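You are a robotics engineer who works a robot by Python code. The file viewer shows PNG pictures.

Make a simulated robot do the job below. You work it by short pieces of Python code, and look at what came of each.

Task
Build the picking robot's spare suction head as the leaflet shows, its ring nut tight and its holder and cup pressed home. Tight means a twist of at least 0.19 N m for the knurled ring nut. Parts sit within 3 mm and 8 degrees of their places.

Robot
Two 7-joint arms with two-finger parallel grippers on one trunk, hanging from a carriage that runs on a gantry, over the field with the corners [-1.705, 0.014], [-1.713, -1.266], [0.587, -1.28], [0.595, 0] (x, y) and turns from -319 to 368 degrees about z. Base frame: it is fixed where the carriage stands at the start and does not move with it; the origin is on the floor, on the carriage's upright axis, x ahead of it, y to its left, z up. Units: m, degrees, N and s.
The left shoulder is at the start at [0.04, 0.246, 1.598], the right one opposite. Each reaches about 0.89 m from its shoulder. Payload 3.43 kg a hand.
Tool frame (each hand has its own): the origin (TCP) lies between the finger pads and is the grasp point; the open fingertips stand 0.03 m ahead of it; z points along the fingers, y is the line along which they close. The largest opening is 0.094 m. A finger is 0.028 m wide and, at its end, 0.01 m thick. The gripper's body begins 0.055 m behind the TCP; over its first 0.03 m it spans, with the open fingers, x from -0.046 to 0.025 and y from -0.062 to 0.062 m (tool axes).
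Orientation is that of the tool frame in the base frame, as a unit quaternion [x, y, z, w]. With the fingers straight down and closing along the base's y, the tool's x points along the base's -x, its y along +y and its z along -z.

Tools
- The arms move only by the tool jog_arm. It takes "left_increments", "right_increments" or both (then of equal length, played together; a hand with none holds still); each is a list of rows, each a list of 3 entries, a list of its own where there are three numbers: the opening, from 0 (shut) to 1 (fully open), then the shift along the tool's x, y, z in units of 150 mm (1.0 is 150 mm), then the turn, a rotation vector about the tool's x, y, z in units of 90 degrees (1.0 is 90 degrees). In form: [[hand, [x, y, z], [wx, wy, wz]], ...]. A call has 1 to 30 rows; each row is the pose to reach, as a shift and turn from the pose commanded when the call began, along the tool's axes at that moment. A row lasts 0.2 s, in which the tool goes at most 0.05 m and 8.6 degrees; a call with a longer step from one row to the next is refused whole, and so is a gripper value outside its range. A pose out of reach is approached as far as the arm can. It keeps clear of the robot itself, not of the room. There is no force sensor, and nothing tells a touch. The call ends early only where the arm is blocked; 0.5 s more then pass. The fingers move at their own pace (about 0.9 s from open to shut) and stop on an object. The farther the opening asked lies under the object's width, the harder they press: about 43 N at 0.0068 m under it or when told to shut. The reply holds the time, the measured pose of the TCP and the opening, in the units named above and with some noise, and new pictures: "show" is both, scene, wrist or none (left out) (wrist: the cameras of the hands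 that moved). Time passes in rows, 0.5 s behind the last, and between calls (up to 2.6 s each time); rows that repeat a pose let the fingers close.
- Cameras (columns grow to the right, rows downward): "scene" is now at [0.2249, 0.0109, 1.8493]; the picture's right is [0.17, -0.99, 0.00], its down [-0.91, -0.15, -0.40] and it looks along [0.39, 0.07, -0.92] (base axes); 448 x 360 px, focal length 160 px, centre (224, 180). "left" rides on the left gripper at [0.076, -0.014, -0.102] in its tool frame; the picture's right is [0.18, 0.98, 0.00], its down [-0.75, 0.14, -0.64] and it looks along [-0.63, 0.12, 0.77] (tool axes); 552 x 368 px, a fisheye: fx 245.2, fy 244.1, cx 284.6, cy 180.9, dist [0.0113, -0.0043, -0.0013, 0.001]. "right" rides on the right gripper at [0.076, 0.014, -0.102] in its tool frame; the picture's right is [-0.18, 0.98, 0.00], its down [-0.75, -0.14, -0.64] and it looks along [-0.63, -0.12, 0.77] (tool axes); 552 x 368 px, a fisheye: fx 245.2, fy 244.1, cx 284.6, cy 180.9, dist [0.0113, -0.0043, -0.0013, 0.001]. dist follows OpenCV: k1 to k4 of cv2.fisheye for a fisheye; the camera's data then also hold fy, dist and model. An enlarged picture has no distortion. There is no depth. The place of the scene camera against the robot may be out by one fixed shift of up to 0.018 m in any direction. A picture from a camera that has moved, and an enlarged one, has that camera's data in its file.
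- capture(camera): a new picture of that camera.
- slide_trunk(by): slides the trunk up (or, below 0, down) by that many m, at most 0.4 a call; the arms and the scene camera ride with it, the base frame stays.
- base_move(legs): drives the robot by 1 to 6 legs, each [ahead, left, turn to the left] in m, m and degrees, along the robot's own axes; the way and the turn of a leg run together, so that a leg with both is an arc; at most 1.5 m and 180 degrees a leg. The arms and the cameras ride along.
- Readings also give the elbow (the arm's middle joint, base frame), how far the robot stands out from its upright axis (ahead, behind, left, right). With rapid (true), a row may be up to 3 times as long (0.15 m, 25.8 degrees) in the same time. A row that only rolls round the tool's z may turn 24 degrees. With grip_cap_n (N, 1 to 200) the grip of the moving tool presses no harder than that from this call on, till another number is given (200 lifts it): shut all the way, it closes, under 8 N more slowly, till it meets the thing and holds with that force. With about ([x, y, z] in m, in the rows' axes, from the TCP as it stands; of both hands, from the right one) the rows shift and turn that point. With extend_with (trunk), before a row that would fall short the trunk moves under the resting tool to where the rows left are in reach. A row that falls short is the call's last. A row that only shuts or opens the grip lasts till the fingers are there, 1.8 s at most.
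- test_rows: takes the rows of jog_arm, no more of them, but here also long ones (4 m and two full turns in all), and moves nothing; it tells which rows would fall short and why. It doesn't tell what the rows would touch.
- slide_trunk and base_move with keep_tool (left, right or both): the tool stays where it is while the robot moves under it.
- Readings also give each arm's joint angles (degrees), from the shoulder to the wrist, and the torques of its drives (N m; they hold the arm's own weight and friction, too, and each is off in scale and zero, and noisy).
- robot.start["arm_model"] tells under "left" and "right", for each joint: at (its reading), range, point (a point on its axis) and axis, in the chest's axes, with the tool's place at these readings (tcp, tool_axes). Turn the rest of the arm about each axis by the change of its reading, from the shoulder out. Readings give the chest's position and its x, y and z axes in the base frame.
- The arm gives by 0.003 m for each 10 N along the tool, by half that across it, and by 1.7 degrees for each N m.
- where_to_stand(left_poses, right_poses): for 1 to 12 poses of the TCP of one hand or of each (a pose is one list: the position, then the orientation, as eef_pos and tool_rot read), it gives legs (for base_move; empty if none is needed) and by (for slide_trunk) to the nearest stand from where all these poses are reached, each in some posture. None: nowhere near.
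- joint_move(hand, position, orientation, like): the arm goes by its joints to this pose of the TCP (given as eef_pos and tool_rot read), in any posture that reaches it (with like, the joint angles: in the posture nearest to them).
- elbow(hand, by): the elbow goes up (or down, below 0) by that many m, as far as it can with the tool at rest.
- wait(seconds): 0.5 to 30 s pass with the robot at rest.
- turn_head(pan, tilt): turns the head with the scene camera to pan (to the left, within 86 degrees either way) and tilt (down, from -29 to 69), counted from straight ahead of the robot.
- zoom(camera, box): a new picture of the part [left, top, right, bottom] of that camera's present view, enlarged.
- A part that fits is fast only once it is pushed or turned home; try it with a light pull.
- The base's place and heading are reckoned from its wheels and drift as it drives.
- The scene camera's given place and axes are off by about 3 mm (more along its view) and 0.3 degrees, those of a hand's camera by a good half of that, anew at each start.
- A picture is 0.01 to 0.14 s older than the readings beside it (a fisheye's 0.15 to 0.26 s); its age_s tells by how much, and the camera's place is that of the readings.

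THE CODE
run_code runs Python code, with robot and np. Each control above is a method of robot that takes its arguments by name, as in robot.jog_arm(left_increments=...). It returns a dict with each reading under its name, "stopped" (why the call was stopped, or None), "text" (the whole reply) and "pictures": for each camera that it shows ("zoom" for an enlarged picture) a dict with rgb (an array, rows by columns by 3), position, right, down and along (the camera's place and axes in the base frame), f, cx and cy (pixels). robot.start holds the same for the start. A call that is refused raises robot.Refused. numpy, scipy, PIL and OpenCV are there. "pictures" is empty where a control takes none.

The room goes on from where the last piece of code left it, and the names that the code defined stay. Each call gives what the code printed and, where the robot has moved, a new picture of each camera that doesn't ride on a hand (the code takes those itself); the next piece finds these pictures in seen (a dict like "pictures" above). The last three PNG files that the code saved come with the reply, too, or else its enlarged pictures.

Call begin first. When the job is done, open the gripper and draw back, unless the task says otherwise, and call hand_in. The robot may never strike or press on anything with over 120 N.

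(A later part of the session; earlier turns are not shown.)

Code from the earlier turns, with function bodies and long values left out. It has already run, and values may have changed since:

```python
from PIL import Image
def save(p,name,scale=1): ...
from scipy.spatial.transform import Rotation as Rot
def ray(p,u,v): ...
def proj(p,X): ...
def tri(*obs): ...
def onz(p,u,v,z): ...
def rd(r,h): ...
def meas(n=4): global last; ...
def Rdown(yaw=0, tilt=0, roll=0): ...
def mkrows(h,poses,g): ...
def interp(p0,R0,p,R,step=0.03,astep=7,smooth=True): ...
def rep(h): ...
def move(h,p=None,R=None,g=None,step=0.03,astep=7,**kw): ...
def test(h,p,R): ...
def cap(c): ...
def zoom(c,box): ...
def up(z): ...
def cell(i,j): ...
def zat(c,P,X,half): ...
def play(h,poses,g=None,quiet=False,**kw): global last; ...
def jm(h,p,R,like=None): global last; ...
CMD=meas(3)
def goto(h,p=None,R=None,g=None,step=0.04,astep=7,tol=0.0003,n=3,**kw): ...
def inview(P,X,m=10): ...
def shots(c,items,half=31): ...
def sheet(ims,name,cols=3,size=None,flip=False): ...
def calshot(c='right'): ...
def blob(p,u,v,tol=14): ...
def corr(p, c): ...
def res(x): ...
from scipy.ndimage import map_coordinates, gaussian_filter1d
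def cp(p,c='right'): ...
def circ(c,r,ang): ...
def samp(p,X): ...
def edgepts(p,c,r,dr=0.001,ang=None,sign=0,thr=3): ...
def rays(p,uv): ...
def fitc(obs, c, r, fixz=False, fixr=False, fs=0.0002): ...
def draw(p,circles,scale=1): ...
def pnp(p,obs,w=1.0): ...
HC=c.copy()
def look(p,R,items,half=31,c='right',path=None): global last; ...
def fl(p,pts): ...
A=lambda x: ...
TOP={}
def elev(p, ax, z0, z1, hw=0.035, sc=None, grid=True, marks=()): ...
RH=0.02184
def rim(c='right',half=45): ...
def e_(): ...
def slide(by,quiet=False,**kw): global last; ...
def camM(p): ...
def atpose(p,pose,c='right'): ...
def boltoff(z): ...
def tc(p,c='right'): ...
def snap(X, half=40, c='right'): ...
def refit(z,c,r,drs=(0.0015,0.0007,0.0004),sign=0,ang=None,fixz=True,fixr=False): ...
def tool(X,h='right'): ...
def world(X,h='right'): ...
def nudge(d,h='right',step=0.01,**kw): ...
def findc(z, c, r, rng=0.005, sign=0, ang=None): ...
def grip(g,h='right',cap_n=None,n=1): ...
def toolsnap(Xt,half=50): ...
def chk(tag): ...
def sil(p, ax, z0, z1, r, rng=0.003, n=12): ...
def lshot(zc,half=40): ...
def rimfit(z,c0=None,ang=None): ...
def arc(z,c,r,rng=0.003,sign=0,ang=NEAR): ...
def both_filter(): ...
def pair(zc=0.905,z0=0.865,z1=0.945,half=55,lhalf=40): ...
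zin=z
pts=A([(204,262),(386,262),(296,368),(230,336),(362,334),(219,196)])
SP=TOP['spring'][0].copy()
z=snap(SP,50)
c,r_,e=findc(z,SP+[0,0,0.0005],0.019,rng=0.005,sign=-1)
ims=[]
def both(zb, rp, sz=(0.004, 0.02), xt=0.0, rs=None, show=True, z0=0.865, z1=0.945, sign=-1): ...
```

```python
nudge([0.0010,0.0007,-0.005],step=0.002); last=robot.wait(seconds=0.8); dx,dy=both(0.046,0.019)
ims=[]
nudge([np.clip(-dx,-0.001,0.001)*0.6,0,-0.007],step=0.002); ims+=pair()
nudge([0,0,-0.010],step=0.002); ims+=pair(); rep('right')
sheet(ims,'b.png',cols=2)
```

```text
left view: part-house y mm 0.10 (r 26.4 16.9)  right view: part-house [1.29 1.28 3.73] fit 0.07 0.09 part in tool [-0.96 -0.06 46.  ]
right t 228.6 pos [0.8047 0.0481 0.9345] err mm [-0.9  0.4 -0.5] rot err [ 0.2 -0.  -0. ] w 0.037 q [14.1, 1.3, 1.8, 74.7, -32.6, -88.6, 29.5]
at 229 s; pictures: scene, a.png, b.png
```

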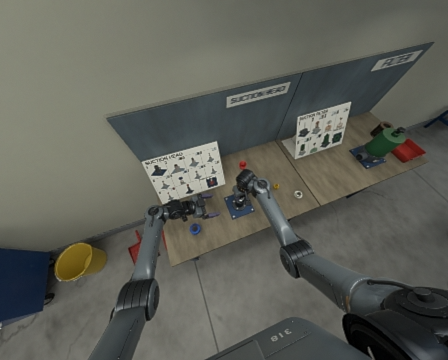

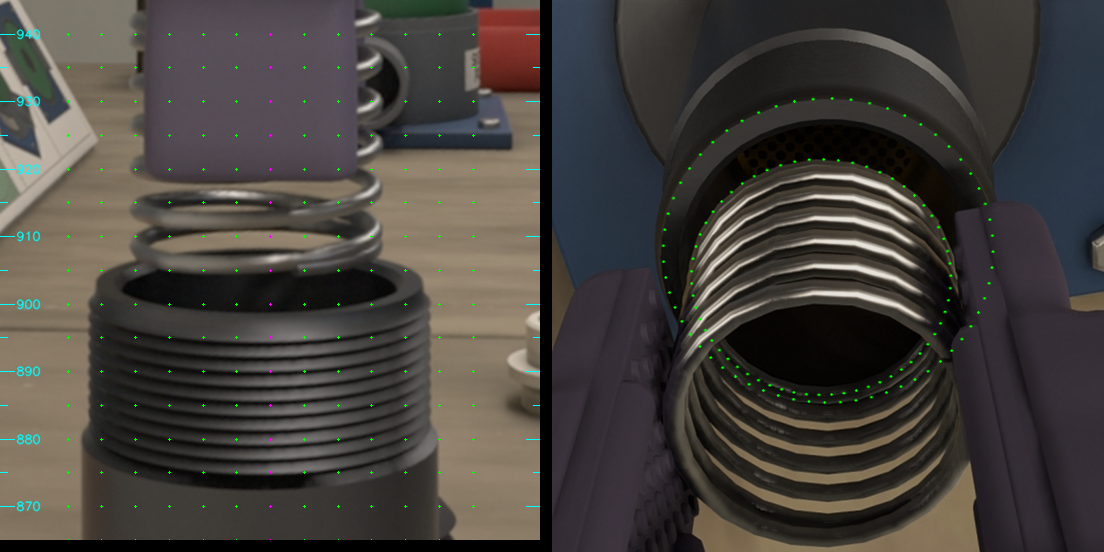

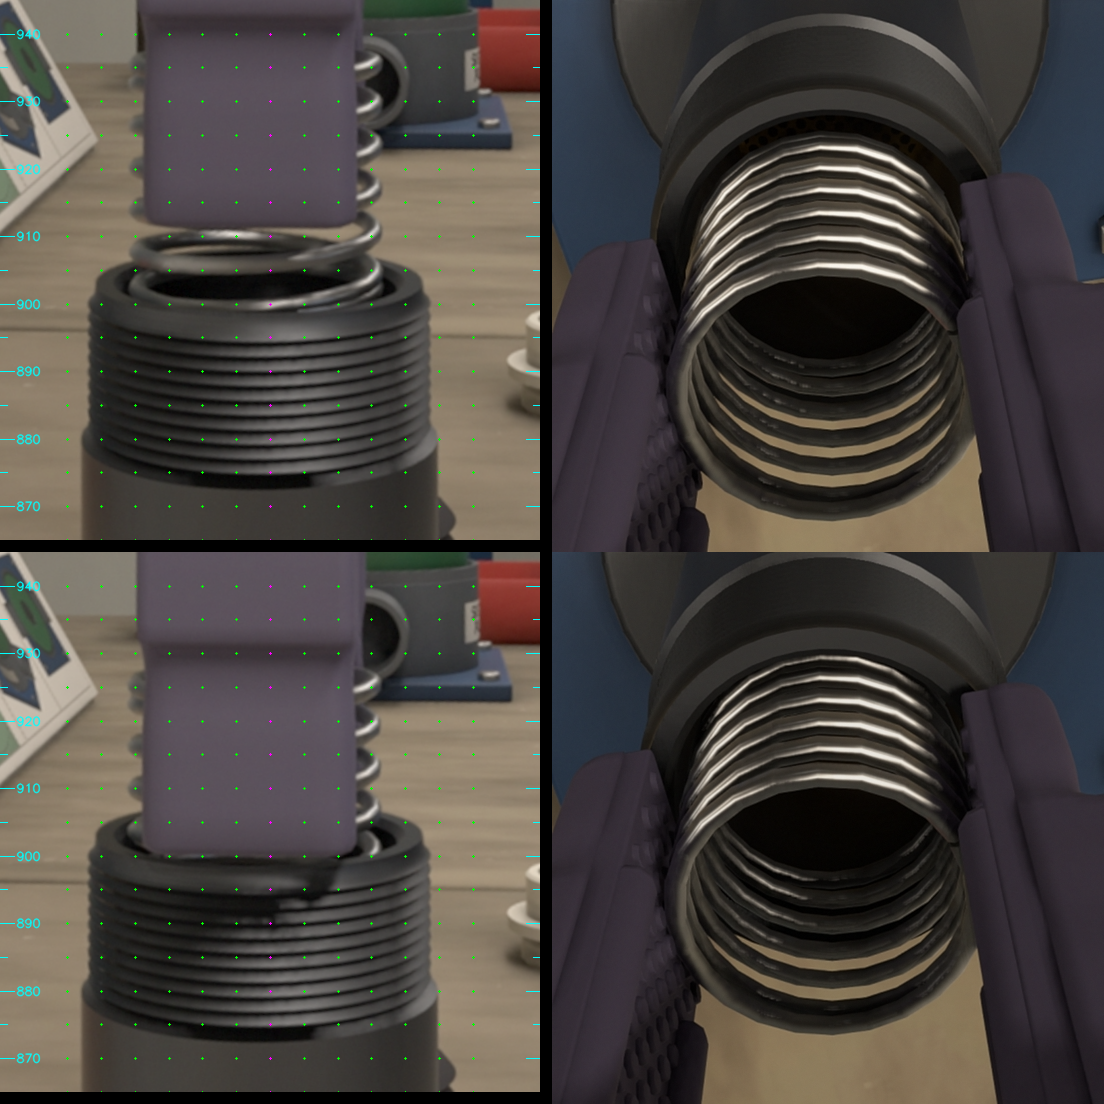

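```python
grip(0.45,n=2); last=robot.wait(seconds=1); ims=pair()
grip(0.65); nudge([0,0,0.03]); move('right',[0.805,0.075,1.0],Rdown(0))
z=snap([HC[0],HC[1],0.89],45); ims.append(z); zin=z
im=np.asarray(z['rgb']).astype(float); ims.append((255*(im/255)**0.5).astype(np.uint8))
sheet(ims,'a.png',cols=2)
```

```text
grip 0.042 t 229.4
grip 0.0608 t 231.2
right t 233.1 pos [0.8042 0.0769 0.9989] err mm [-0.8  1.9 -1.1] rot err [ 0. -0. -0.] w 0.0608 q [19.0, -2.7, 6.5, 78.6, -33.4, -98.5, 26.7]
at 233 s; pictures: scene, a.png
```

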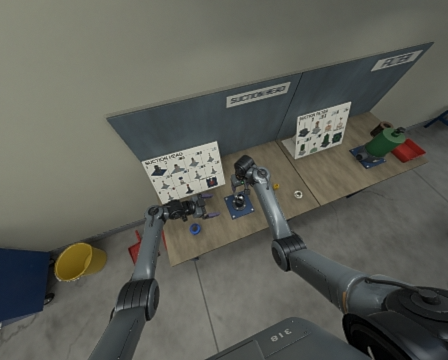

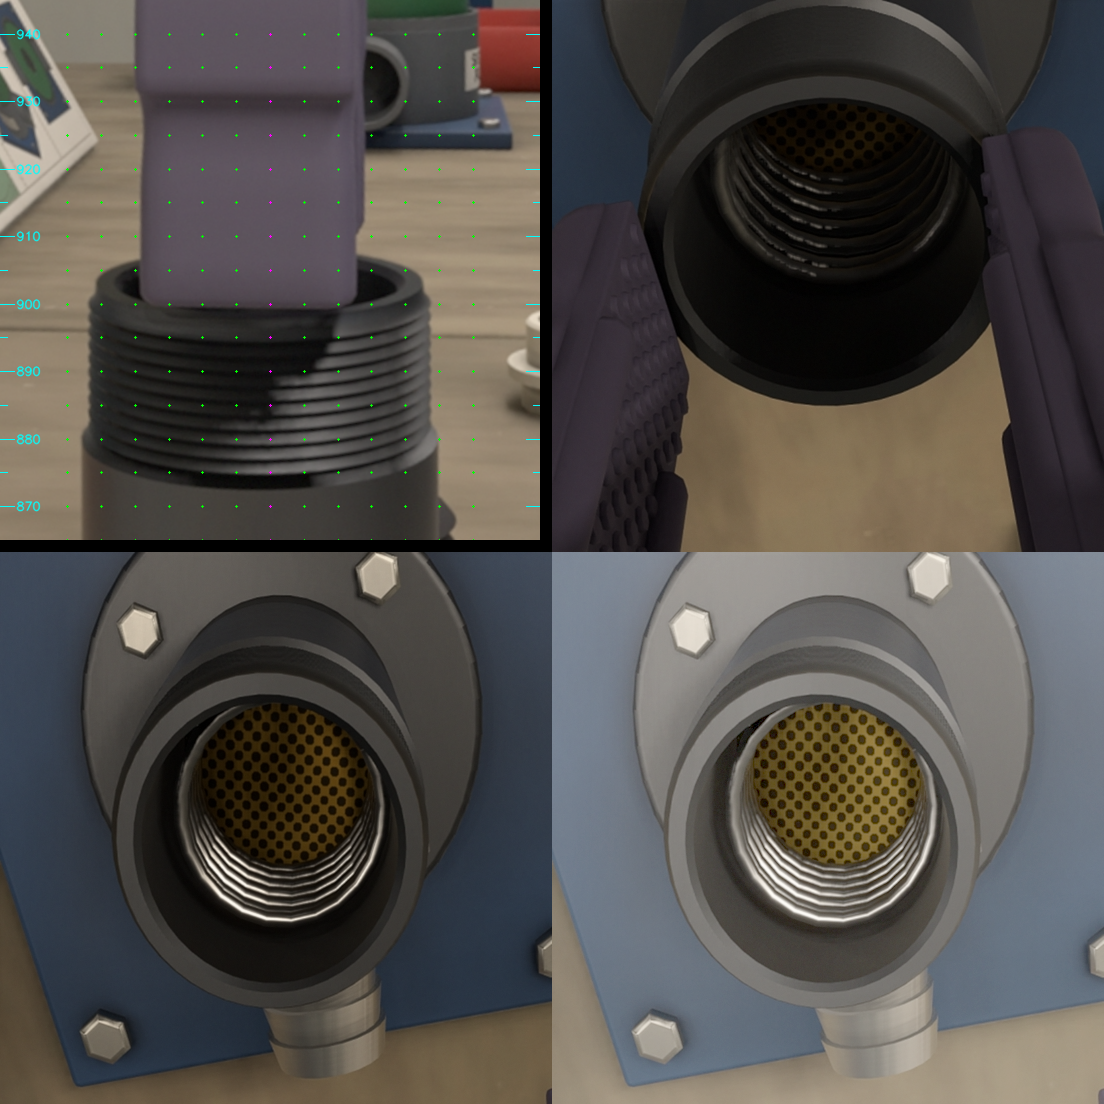

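```python
print('spring top',fitc([(zin,A([(183,250),(381,252),(283,369),(210,335),(355,335),(205,180),(360,183)]))],[0.805,0.048,0.88],0.0179,fixr=True,fs=0.001))
print('rim',fitc([(zin,A([(131,290),(406,290),(270,142),(272,443)]))],HC,RH,fixr=True,fs=0.001))
PLG=TOP['plunger'][0].copy()
move('right',[PLG[0],PLG[1],0.98],Rdown(0),g=0.6)
print(test('right',[PLG[0],PLG[1],0.85],Rdown(0)))
move('right',[PLG[0],PLG[1],0.92],Rdown(0),step=0.02); last=robot.wait(seconds=0.6)
z=snap(PLG-[0,0,0.02],55)
Image.fromarray(draw(z,[(PLG,0.0077),(PLG-[0,0,0.016],0.014),([PLG[0],PLG[1],0.788],0.02)],2)).save('a.png')
```

```text
spring top (array([0.8041, 0.0436, 0.8778]), 0.0179, np.float64(0.0001679880359327056))
rim (array([0.8057, 0.0435, 0.9055]), 0.02184, np.float64(2.1202695947091302e-05))
right t 235.3 pos [ 0.9495 -0.0481  0.9798] err mm [-3.   2.2 -0.2] rot err [ 0.3 -0.3 -0. ] w 0.0579 q [4.9, -5.6, 33.6, 96.7, -45.7, -100.6, 10.7]
every row is in reach
right t 237.0 pos [ 0.9522 -0.0514  0.9197] err mm [-0.3 -1.1 -0.3] rot err [ 0.2  0.2 -0.1] w 0.0608 q [1.8, 1.7, 26.6, 86.7, -42.8, -88.7, 15.1]
at 238 s; pictures: scene, a.png
```

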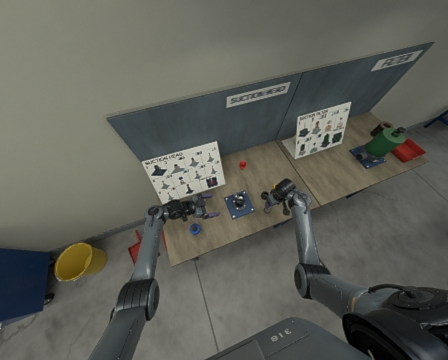

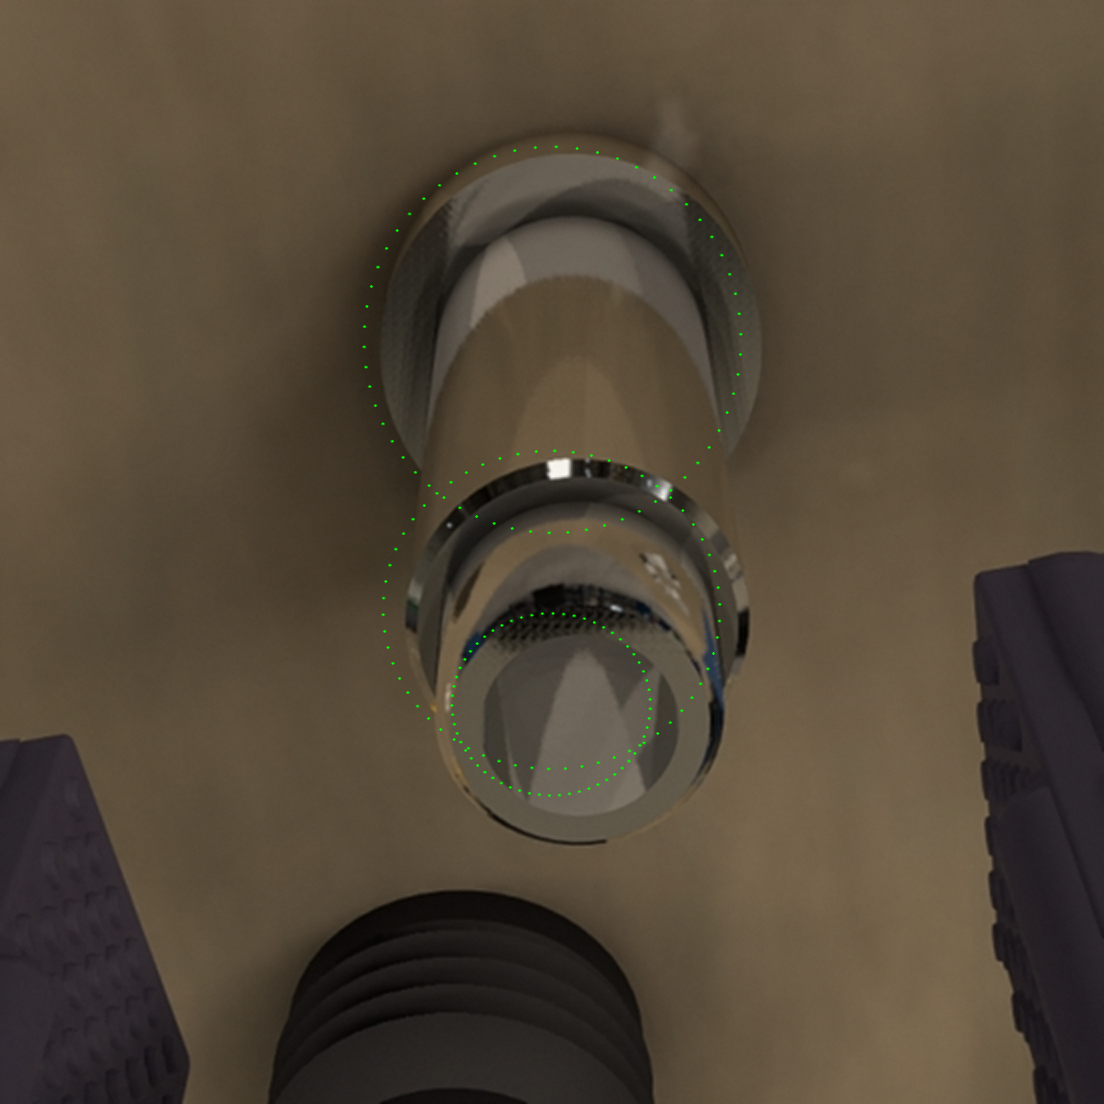

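```python
c,r_,e=fitc([(z,A([(484,722),(678,728),(583,637),(580,816)])/2)],PLG,0.0077,fixz=True,fs=0.001); print(c,r_)
move('right',[c[0],c[1],0.855],Rdown(0),step=0.008); last=robot.wait(seconds=0.8)
ims=[toolsnap([0,0,0.02],75)]
def chk(tag,wmin=0.015,half=75):
    ims.append(toolsnap([0,0,0.02],half)); print(tag,last['right_grip_width'])
    if last['right_grip_width']<wmin: raise RuntimeError('lost')
grip(0.0,cap_n=25,n=3); chk('grip')
nudge([0,0,0.005],step=0.002); chk('up')
last=robot.wait(seconds=2); nudge([0,0,0.01],step=0.004); chk('up')
sheet(ims,'a.png',cols=2)
```

```text
[ 0.9505 -0.048   0.8696] 0.007634692694133482
right t 240.1 pos [ 0.9521 -0.0489  0.8537] err mm [ 1.6 -0.9 -1.3] rot err [-0.2  0.2 -0.2] w 0.0578 q [2.0, 9.0, 16.1, 73.7, -35.0, -75.7, 16.5]
grip 0.0267 t 242.9
grip 0.0267
up 0.0267
up 0.0267
at 247 s; pictures: scene, a.png
```

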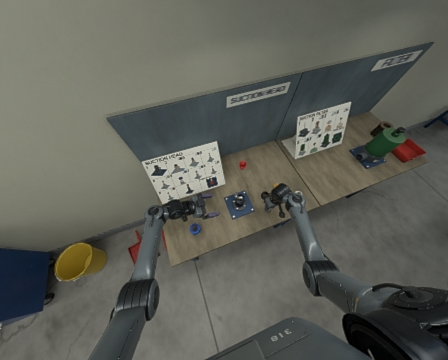

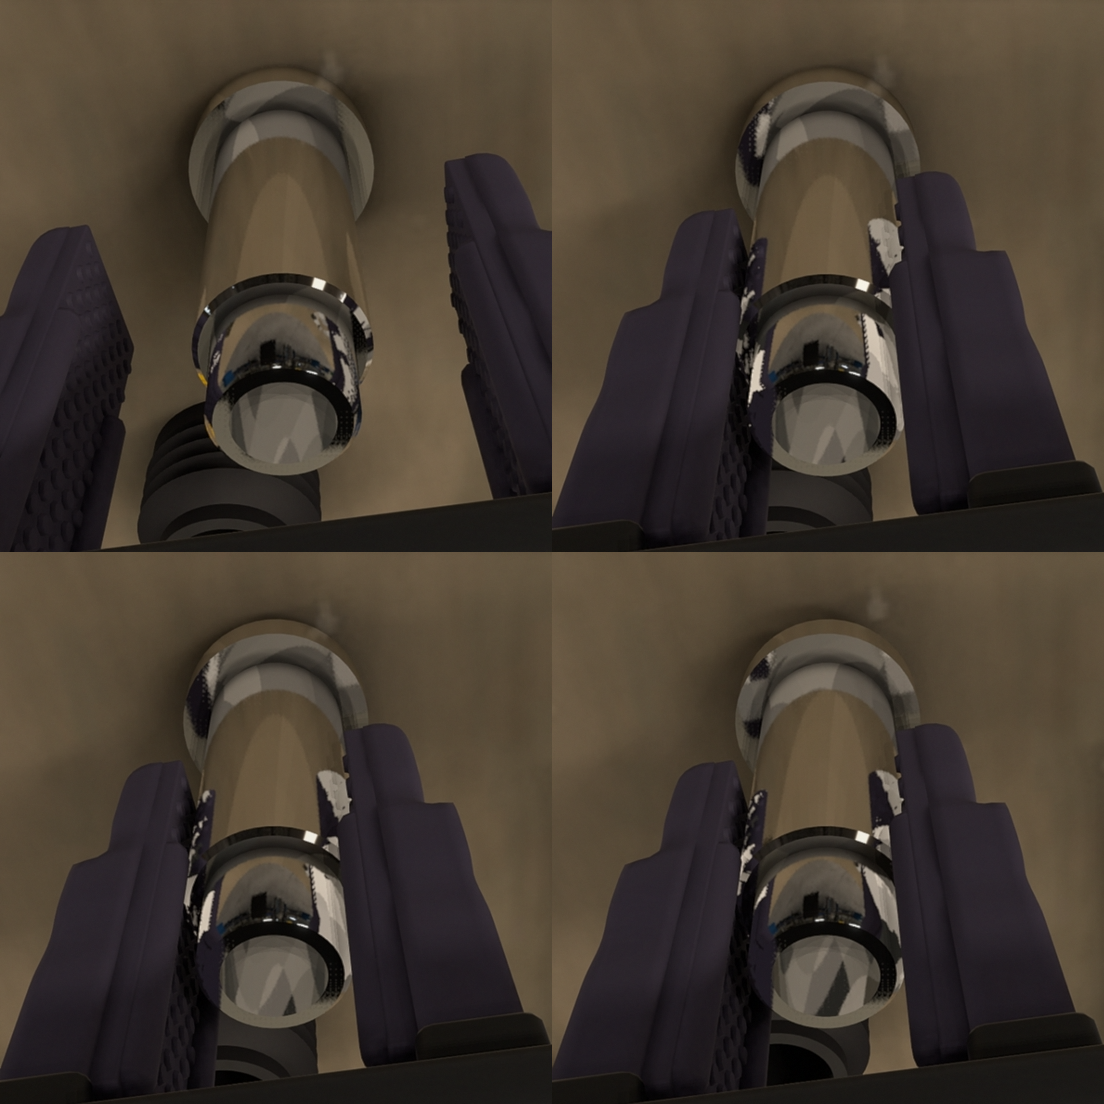

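```python
ims=[]
print(test('right',[0.9505,-0.048,1.0],Rdown(0)))
move('right',[0.9505,-0.048,0.93],Rdown(0),step=0.015); chk('up')
move('right',[0.90,0.01,1.0],Rdown(0),step=0.015); chk('up')
move('right',[0.8052,0.0475,1.0],Rdown(0),step=0.015); chk('over')
move('right',[0.8052,0.0475,0.985],Rdown(0),step=0.005); last=robot.wait(seconds=1)
dx,dy=both(0.0755,0.02,sz=(0.002,0.007),sign=0)
```

```text
every row is in reach
right t 248.2 pos [ 0.9506 -0.0467  0.9278] err mm [ 0.1  1.3 -2.2] rot err [-0.2  0.2 -0. ] w 0.0267 q [2.7, 0.8, 27.3, 87.7, -42.6, -90.7, 14.2]
up 0.0267
right t 250.1 pos [0.8998 0.01   0.9996] err mm [-0.2 -0.  -0.4] rot err [-0.2  0.2 -0.2] w 0.0267 q [10.7, -4.3, 23.2, 91.4, -39.9, -102.7, 16.0]
up 0.0267
right t 252.0 pos [0.8062 0.0465 1.0011] err mm [ 1.  -1.   1.1] rot err [-0.2 -0.  -0.2] w 0.0267 q [14.1, -4.4, 8.4, 85.5, -34.8, -100.9, 26.1]
over 0.0267
right t 252.9 pos [0.8052 0.0471 0.9836] err mm [ 0.  -0.4 -1.4] rot err [-0.2  0.1 -0.2] w 0.0267 q [13.8, -3.0, 7.0, 83.2, -34.3, -98.1, 26.9]
left view: part-house y mm -2.40 (r 26.4 19.3)  right view: part-house [ 0.68 -1.63  7.23] fit 0.05 0.04 part in tool [ 1.39 -0.07 75.5 ]
at 254 s; pictures: scene, a.png
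```

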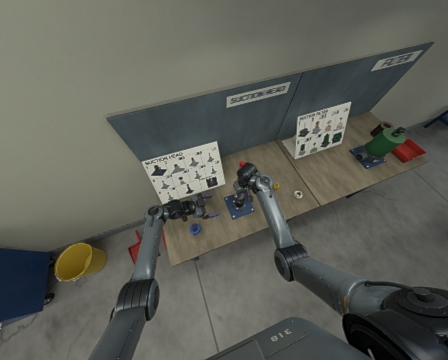

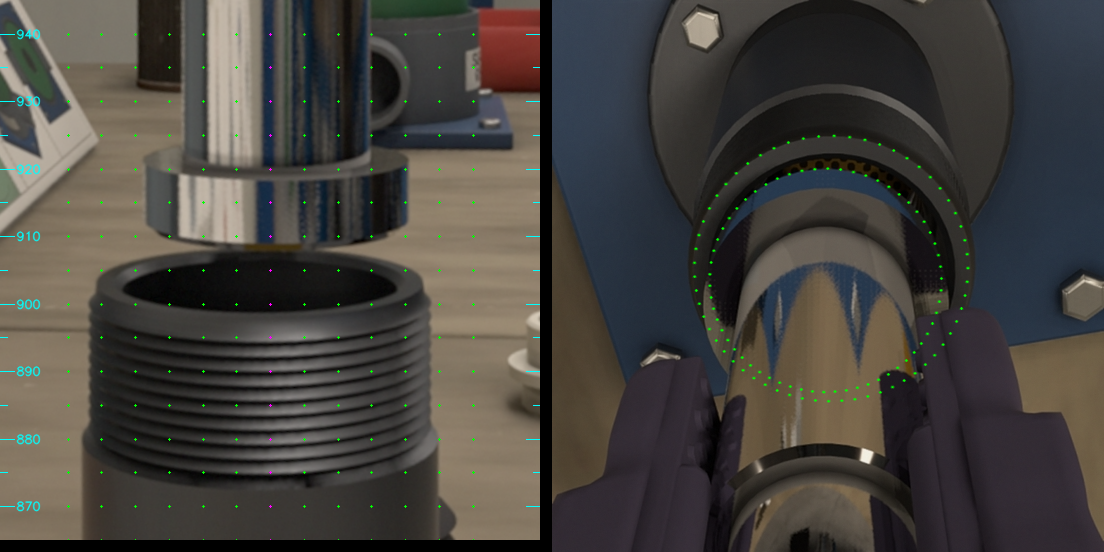

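```python
nudge([-0.0003,0.0023,-0.003],step=0.002); last=robot.wait(seconds=1); dx,dy=both(0.0755,0.0196,sz=(0.003,0.008),sign=0,xt=0.0015)
nudge([-dx*0.5,-dy*0.7,-0.003],step=0.002); last=robot.wait(seconds=1); dx,dy=both(0.0755,0.0196,sz=(0.004,0.008),sign=0,xt=0.0015); print(CMD['right'][0])
```

```text
left view: part-house y mm -2.35 (r 26.4 17.0)  right view: part-house [0.62 0.41 4.23] fit 0.06 0.1 part in tool [ 1.79 -0.08 75.5 ]
left view: part-house y mm -1.45 (r 26.4 17.0)  right view: part-house [0.72 1.48 1.23] fit 0.04 0.12 part in tool [ 1.89 -0.03 75.5 ]
[0.8046 0.0514 0.979 ]
at 257 s; pictures: scene, a.png
```

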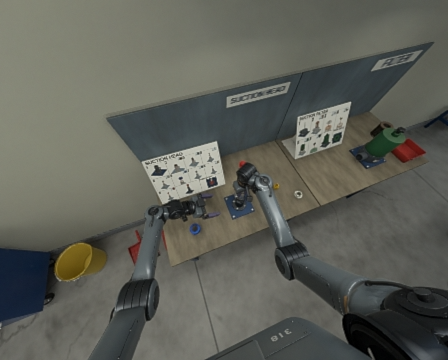

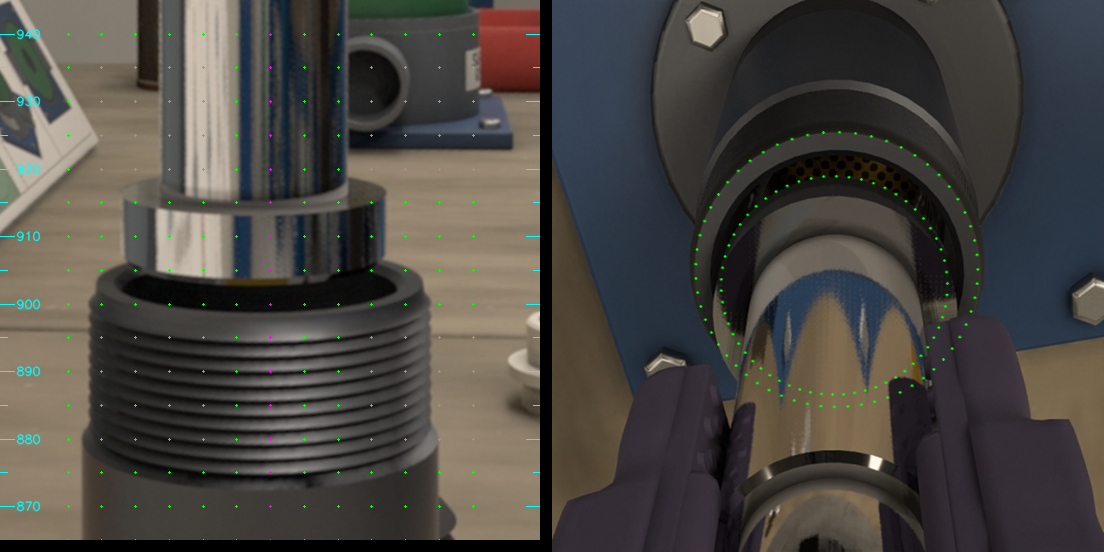

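```python
def sil(p,ax,z0,z1,r,rng=0.004,n=12,dr=0.0004):
    o=np.array(p['position']); nn=np.array([ax[0]-o[0],ax[1]-o[1],0]); nn/=np.linalg.norm(nn); e=np.array([nn[1],-nn[0],0])
    h=0.00005; s=np.arange(-r-rng-0.002,r+rng+0.002,h); zz=np.linspace(z0,z1,n)
    X=np.array([ax[0],ax[1],0])+s[None,:,None]*e+zz[:,None,None]*np.array([0,0,1.])
    I=np.sqrt(np.nan_to_num(samp(p,X)).clip(0,255)); g=np.linalg.norm(gaussian_filter1d(I,2.5,axis=1,order=1),axis=2)
    g=np.sqrt(g).mean(0); best=(-1,0,0)
    for rr in np.arange(r-dr,r+dr+1e-9,h):
        cs=np.arange(-rng,rng,h); sc=np.interp(cs-rr,s,g)*np.interp(cs+rr,s,g); i=np.argmax(sc)
        if sc[i]>best[0]: best=(sc[i],cs[i],rr)
    return best[1],best[2],e
nudge([-0.0005,-0.0007,-0.001],step=0.001); last=robot.wait(seconds=1); dx,dy=both(0.0755,0.0196,sz=(0.004,0.009),sign=0,xt=0.0015)
```

```text
left view: part-house y mm 1.25 (r 26.4 19.3)  right view: part-house [-0.71  1.9   0.23] fit 0.04 0.08 part in tool [ 1.66  0.32 75.5 ]
at 259 s; pictures: scene, a.png
```

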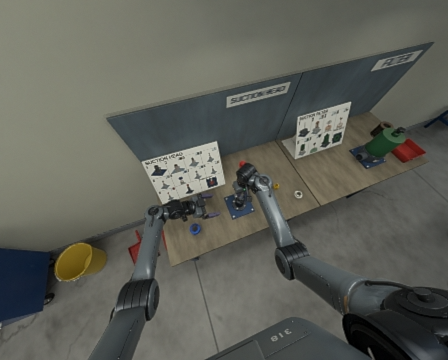

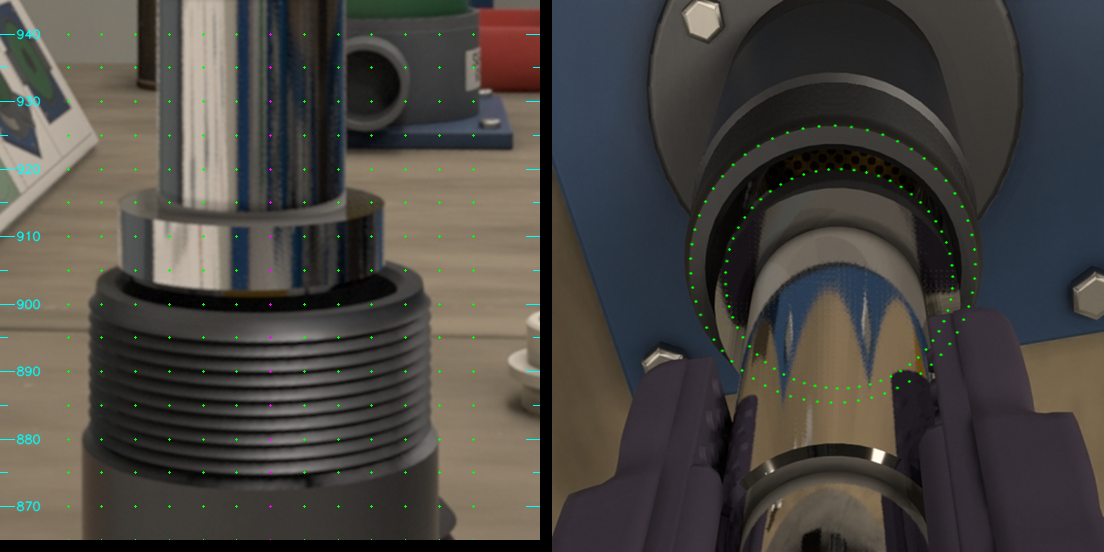

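```python
nudge([0.0002,-0.0011,-0.0005],step=0.001); last=robot.wait(seconds=1); dx,dy=both(0.0755,0.0194,sz=(0.004,0.009),sign=0,xt=0.0015); print(CMD['right'][0])
```

```text
left view: part-house y mm 0.40 (r 26.4 19.3)  right view: part-house [ 0.58  0.6  -0.27] fit 0.04 0.14 part in tool [ 2.04  0.13 75.5 ]
[0.8043 0.0496 0.9775]
at 261 s; pictures: scene, a.png
```

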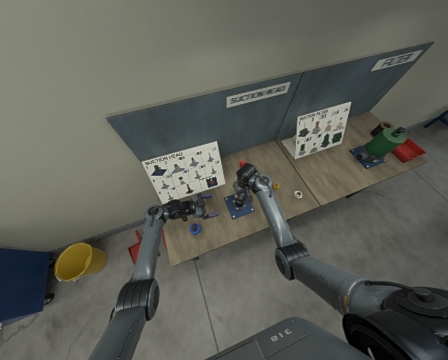

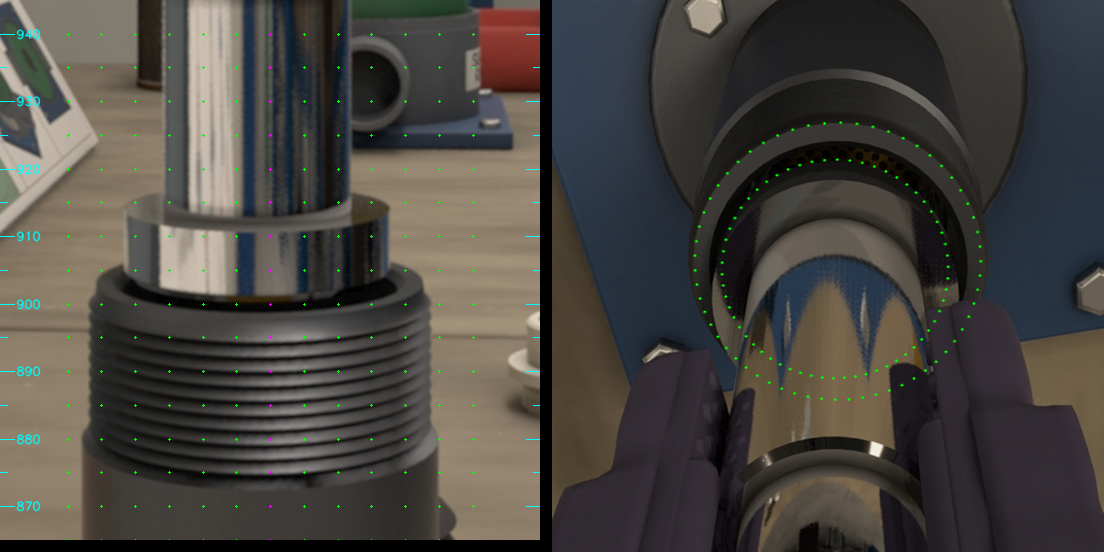

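```python
ims=[]
nudge([0,-0.0002,-0.008],step=0.0015); ims+=pair(0.92,0.88,0.98,70,50); rep('right'); print(last['right_joint torques'])
nudge([0,0,-0.013],step=0.002); ims+=pair(0.92,0.88,0.98,70,50); rep('right'); print(last['right_joint torques'])
sheet(ims,'a.png',cols=2)
```

```text
right t 262.3 pos [0.8046 0.0481 0.9701] err mm [ 0.3 -1.3  0.6] rot err [-0.2  0.2 -0.2] w 0.0267 q [14.0, -1.7, 5.4, 80.5, -33.5, -95.2, 27.5]
[19.84, -0.96, -0.79, 9.84, 0.07, -0.05, 0.04]
right t 264.0 pos [0.8042 0.0496 0.9554] err mm [-0.1  0.2 -1.1] rot err [-0.2  0.2 -0.2] w 0.0267 q [14.1, -0.6, 4.0, 78.2, -32.8, -92.7, 28.0]
[19.91, -0.42, -0.65, 10.12, 0.1, 0.01, 0.06]
at 264 s; pictures: scene, a.png
```

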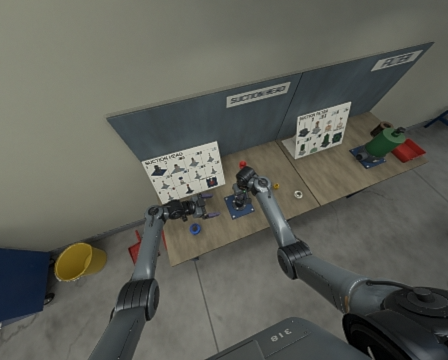

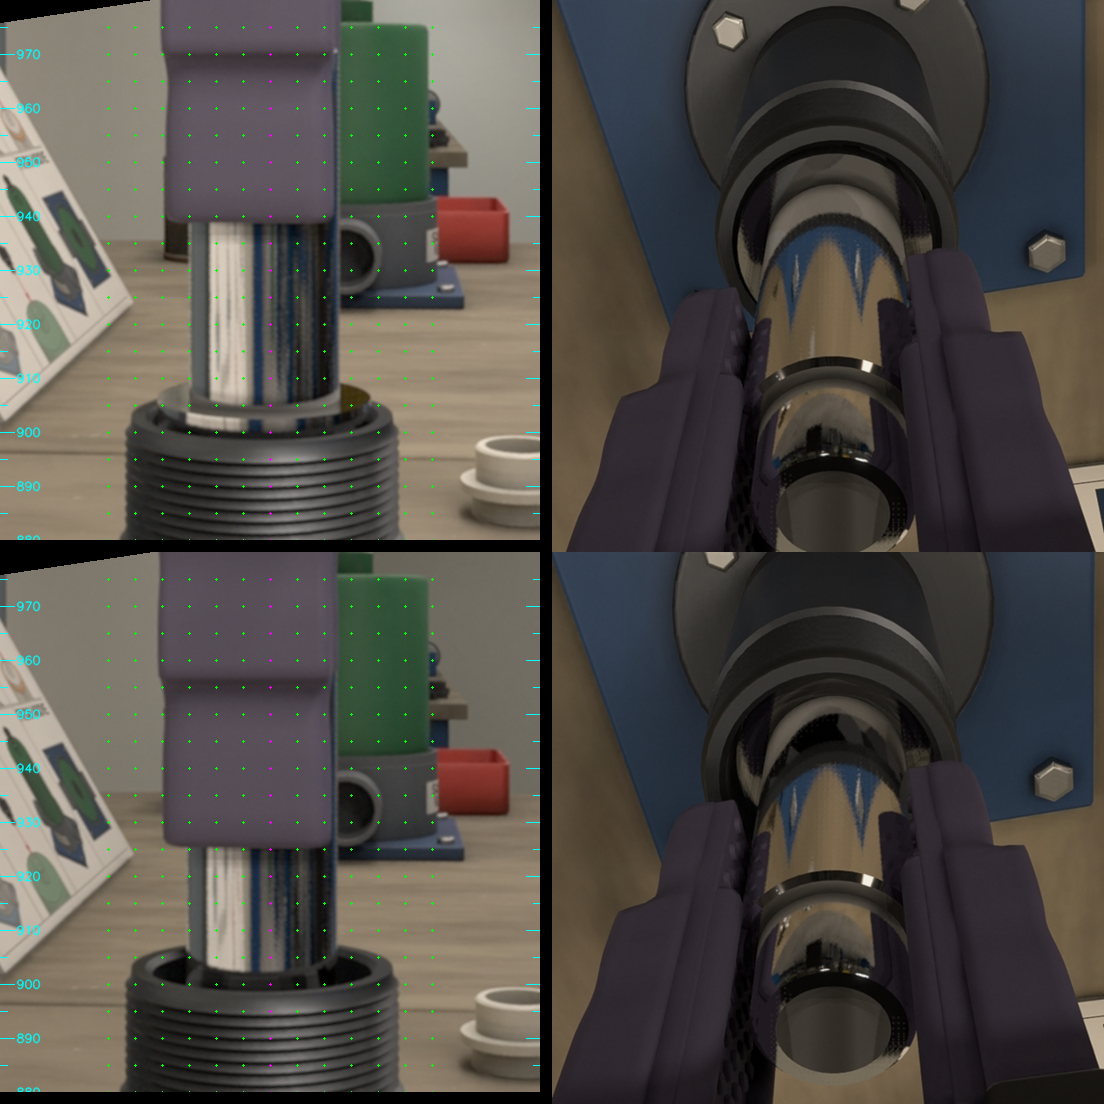

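```python
ims=[]
nudge([0,0,-0.002],step=0.001); rep('right'); print(last['right_joint torques']); ims+=pair(0.92,0.88,0.98,70,50)
grip(0.34,n=2); last=robot.wait(seconds=1); ims+=pair(0.92,0.88,0.98,70,50)
grip(0.6); nudge([0,0,0.06],step=0.015); ims+=pair(0.935,0.88,0.99,60,52)
sheet(ims,'a.png',cols=2)
```

```text
right t 264.5 pos [0.8042 0.0496 0.9554] err mm [-0.1  0.2  0.9] rot err [-0.2  0.2 -0.2] w 0.0267 q [14.1, -0.6, 4.0, 78.2, -32.8, -92.7, 28.0]
[19.62, -0.55, -0.66, 9.5, 0.08, 0.09, 0.01]
grip 0.0319 t 265.5
grip 0.0566 t 267.5
at 269 s; pictures: scene, a.png
```

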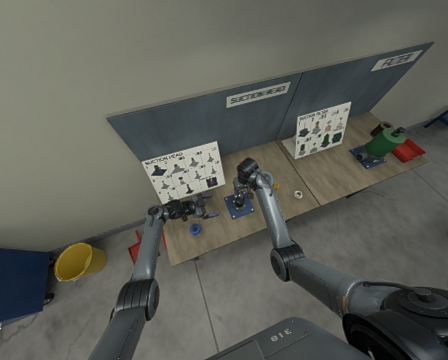

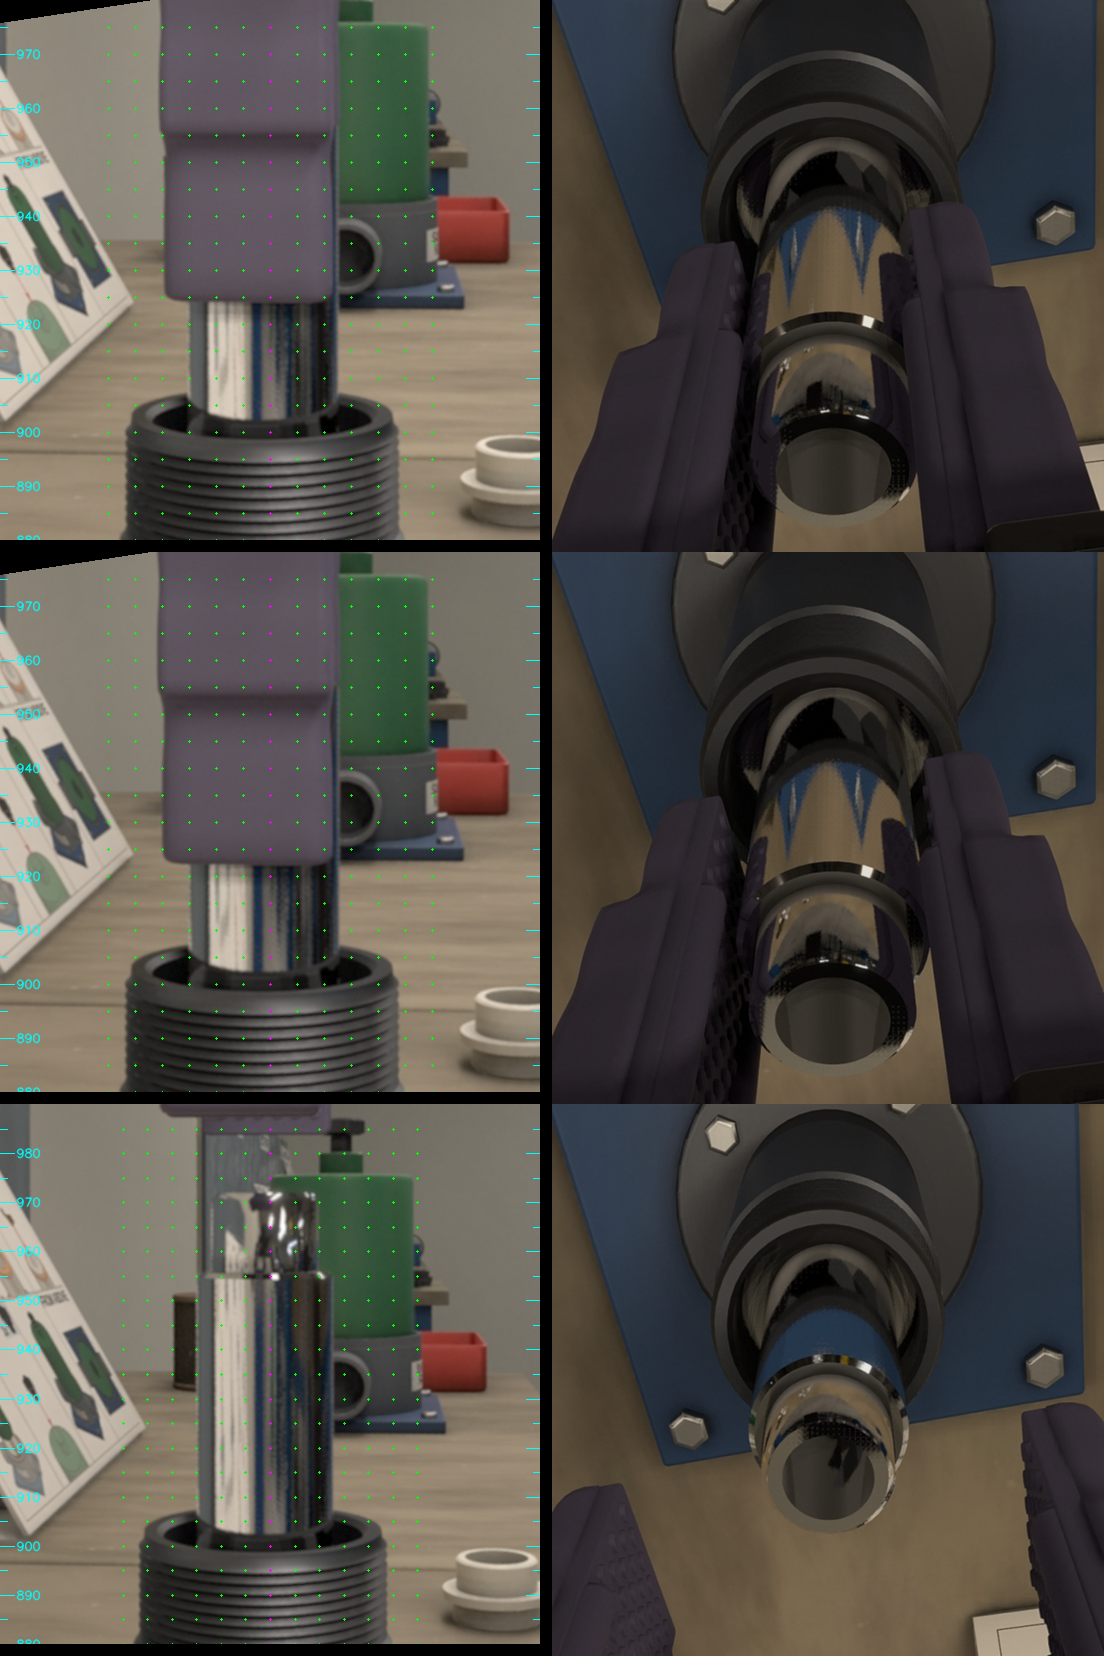

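```python
BU=TOP['bush'][0].copy()
move('right',[0.90,0.03,1.02],Rdown(0),step=0.03)
move('right',[1.12,-0.02,1.0],Rdown(0),step=0.04)
slide(-0.08,keep_tool='left'); print(last['left_eef_pos'],last['left_joint angles'])
print(test('right',[BU[0],BU[1],0.824],Rdown(0)))
move('right',[BU[0],BU[1],0.86],Rdown(0),step=0.02,g=0.68); last=robot.wait(seconds=0.8)
z=snap(BU,50); c,r_,e=findc(z,BU,0.0146,rng=0.006,sign=1); print(c,r_,e,tool(c)*1000)
Image.fromarray(draw(z,[(c,r_)])).save('a.png')
```

```text
STOPPED None [('right hand out of reach, approached as far as the arm can', "row 3 (row 3: the arm would meet the robot's body; short by 0.005 m and 0.0 degrees)")]
right t 269.9 pos [0.8703 0.0381 1.0165] err mm [0. 0. 0.] rot err [0. 0. 0.] w 0.0566 q [14.7, -4.6, 19.0, 88.6, -38.6, -104.4, 19.3]
Traceback (most recent call last):
  File "code65", line 3, in <module>
    move('right',[0.90,0.03,1.02],Rdown(0),step=0.03)
    ~~~~^^^^^^^^^^^^^^^^^^^^^^^^^^^^^^^^^^^^^^^^^^^^^
  File "code8", line 50, in move
    return play(h,interp(*CMD[h],p,R,step,astep),g,**kw)
  File "code13", line 14, in play
    print('STOPPED',r['stopped'],[(k,r[k]) for k in odd]); CMD[h]=rd(r,h); rep(h); raise RuntimeError('move stopped')
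                                                                                   ^^^^^^^^^^^^^^^^^^^^^^^^^^^^^^^^^^
RuntimeError: move stopped
at 270 s; pictures: scene
```

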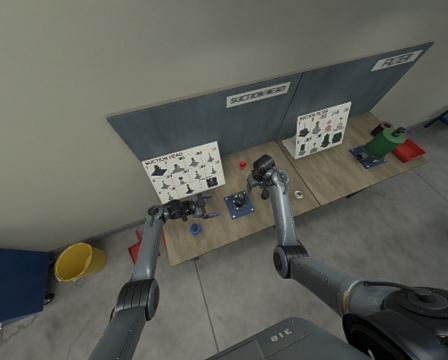

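```python
print(test('right',[0.92,0.03,1.008],Rdown(-25)))
move('right',[0.92,0.03,1.008],Rdown(-25),step=0.03)
move('right',[1.12,-0.02,0.96],Rdown(-10),step=0.04)
slide(-0.07,keep_tool='left'); print(last['left_eef_pos'],last['left_joint angles'])
print(test('right',[BU[0],BU[1],0.824],Rdown(-10)))
move('right',[BU[0],BU[1],0.86],Rdown(-10),step=0.02,g=0.68); last=robot.wait(seconds=0.8)
z=snap(BU,50); c,r_,e=findc(z,BU,0.0146,rng=0.006,sign=1); print(c,r_,e,tool(c)*1000)
Image.fromarray(draw(z,[(c,r_)])).save('a.png')
```

```text
every row is in reach
right t 271.1 pos [0.92   0.0271 1.01  ] err mm [ 0.  -2.9  2. ] rot err [ 0.4  0.1 -0.2] w 0.0566 q [12.7, -1.6, 21.5, 89.9, -28.9, -102.4, 31.6]
right t 272.8 pos [ 1.121  -0.0234  0.9595] err mm [ 1.  -3.4 -0.5] rot err [ 0.2 -0.1  0.1] w 0.0566 q [15.7, 13.4, 41.0, 70.1, -38.4, -90.7, 4.3]
slide -0.07 t 274.4 R [1.1215, -0.0234, 0.8899] chest [0.5711, -0.45, 1.4151] [15.8, 14.2, 40.8, 69.1, -41.8, -89.9, 7.8]
[0.6293, 0.0403, 0.9721] [24.6, -1.5, -10.4, 64.7, -78.6, -31.9, -0.4]
every row is in reach
right t 275.6 pos [ 1.1899 -0.0348  0.8602] err mm [ 1.7 -3.1  0.2] rot err [ 0.2 -0.3  0.1] w 0.064 q [18.4, 24.6, 38.1, 51.7, -37.7, -78.8, 2.0]
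[ 1.1851 -0.0285  0.8081] 0.01473315275575127 3.546938132810949e-05 [-2.601   3.6178 51.8813]
at 276 s; pictures: scene, a.png
```

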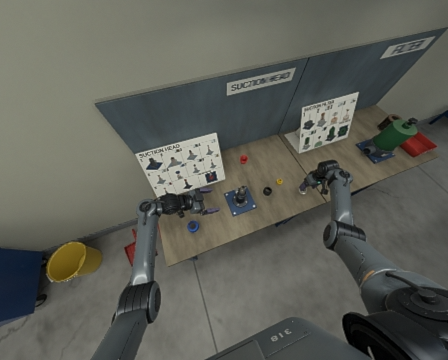

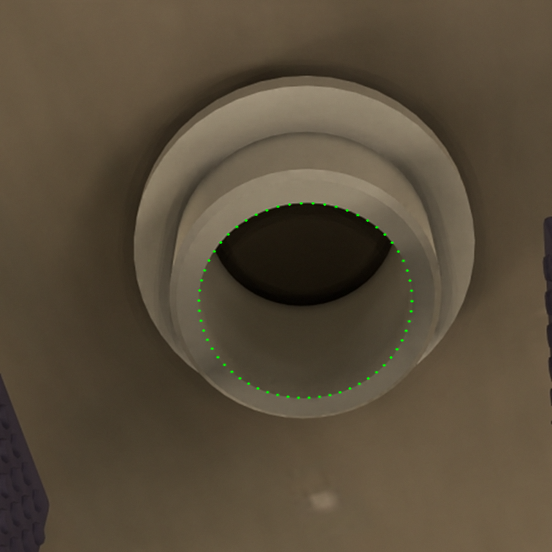

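```python
def resync(h,dp,drv=(0,0,0)):
    CMD[h]=(CMD[h][0]+A(dp)/1000,Rot.from_rotvec(drv,degrees=True)*CMD[h][1])
resync('right',[1.0,-3.0,0.3],[0.25,-0.1,0]); c=c+A([0.001,-0.003,0])
move('right',[c[0],c[1],0.8245],Rdown(-10),step=0.006); last=robot.wait(seconds=0.8)
z=snap(c,55); c,r_,e=findc(z,c,0.0146,rng=0.005,sign=1); print(c,r_,e,tool(c)*1000)
ims=[draw(z,[(c,r_)])]
if np.linalg.norm(tool(c)[:2])>0.0012:
    d=c-CMD['right'][0]; nudge([d[0]*0.7,d[1]*0.7,0]); last=robot.wait(seconds=0.8); z=snap(c,55); c,r_,e=findc(z,c,0.0146,rng=0.005,sign=1); print(c,r_,e,tool(c)*1000)
grip(0.0,cap_n=20,n=3); chk('grip',half=60)
sheet(ims,'a.png',cols=2)
```

```text
right t 278.1 pos [ 1.1882 -0.0333  0.8259] err mm [ 2.1 -1.8  1.4] rot err [ 0.2 -0.3  0.1] w 0.064 q [20.0, 26.7, 32.4, 42.5, -32.1, -71.0, -0.6]
[ 1.1842 -0.0302  0.8081] 0.014724736224023219 0.00010291562402634045 [-0.9802  2.0853 16.3813]
[ 1.1853 -0.0291  0.8081] 0.014691479693432668 0.00010551192898550221 [-1.5254 -0.295  16.3813]
grip 0.0465 t 282.0
grip 0.0465
at 282 s; pictures: scene, a.png
```

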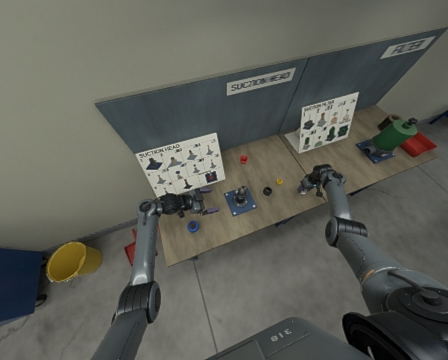

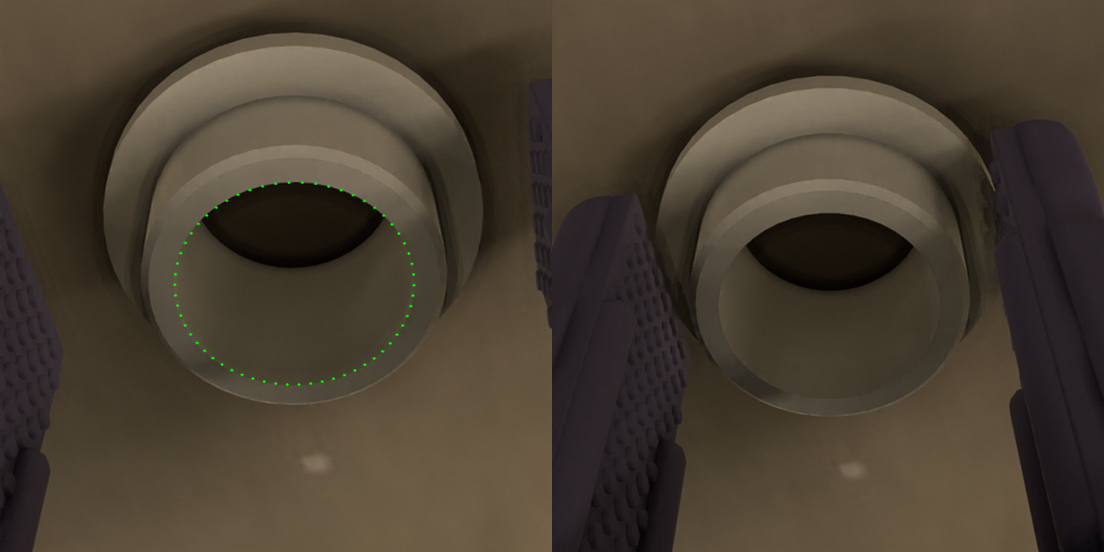

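```python
grip(0.62); nudge([0,0,0.0018],step=0.001); last=robot.wait(seconds=0.8); rep('right')
z=snap(c,55); c,r_,e=findc(z,c,0.0146,rng=0.005,sign=1); print(c,r_,e,tool(c)*1000)
ims=[draw(z,[(c,r_)])]
grip(0.0,cap_n=20,n=3); chk('grip',half=60)
sheet(ims,'a.png',cols=2)
```

```text
grip 0.0588 t 283.0
right t 284.5 pos [ 1.1859 -0.0311  0.825 ] err mm [ 1.2 -0.5 -1.3] rot err [ 0.1 -0.2  0.1] w 0.0588 q [20.3, 26.6, 32.0, 42.3, -31.8, -71.1, -0.5]
[ 1.1845 -0.0307  0.8081] 0.014749449516124908 6.519223860596089e-05 [ 0.1158  0.2451 18.1813]
grip 0.0351 t 286.9
grip 0.0351
at 287 s; pictures: scene, a.png
```

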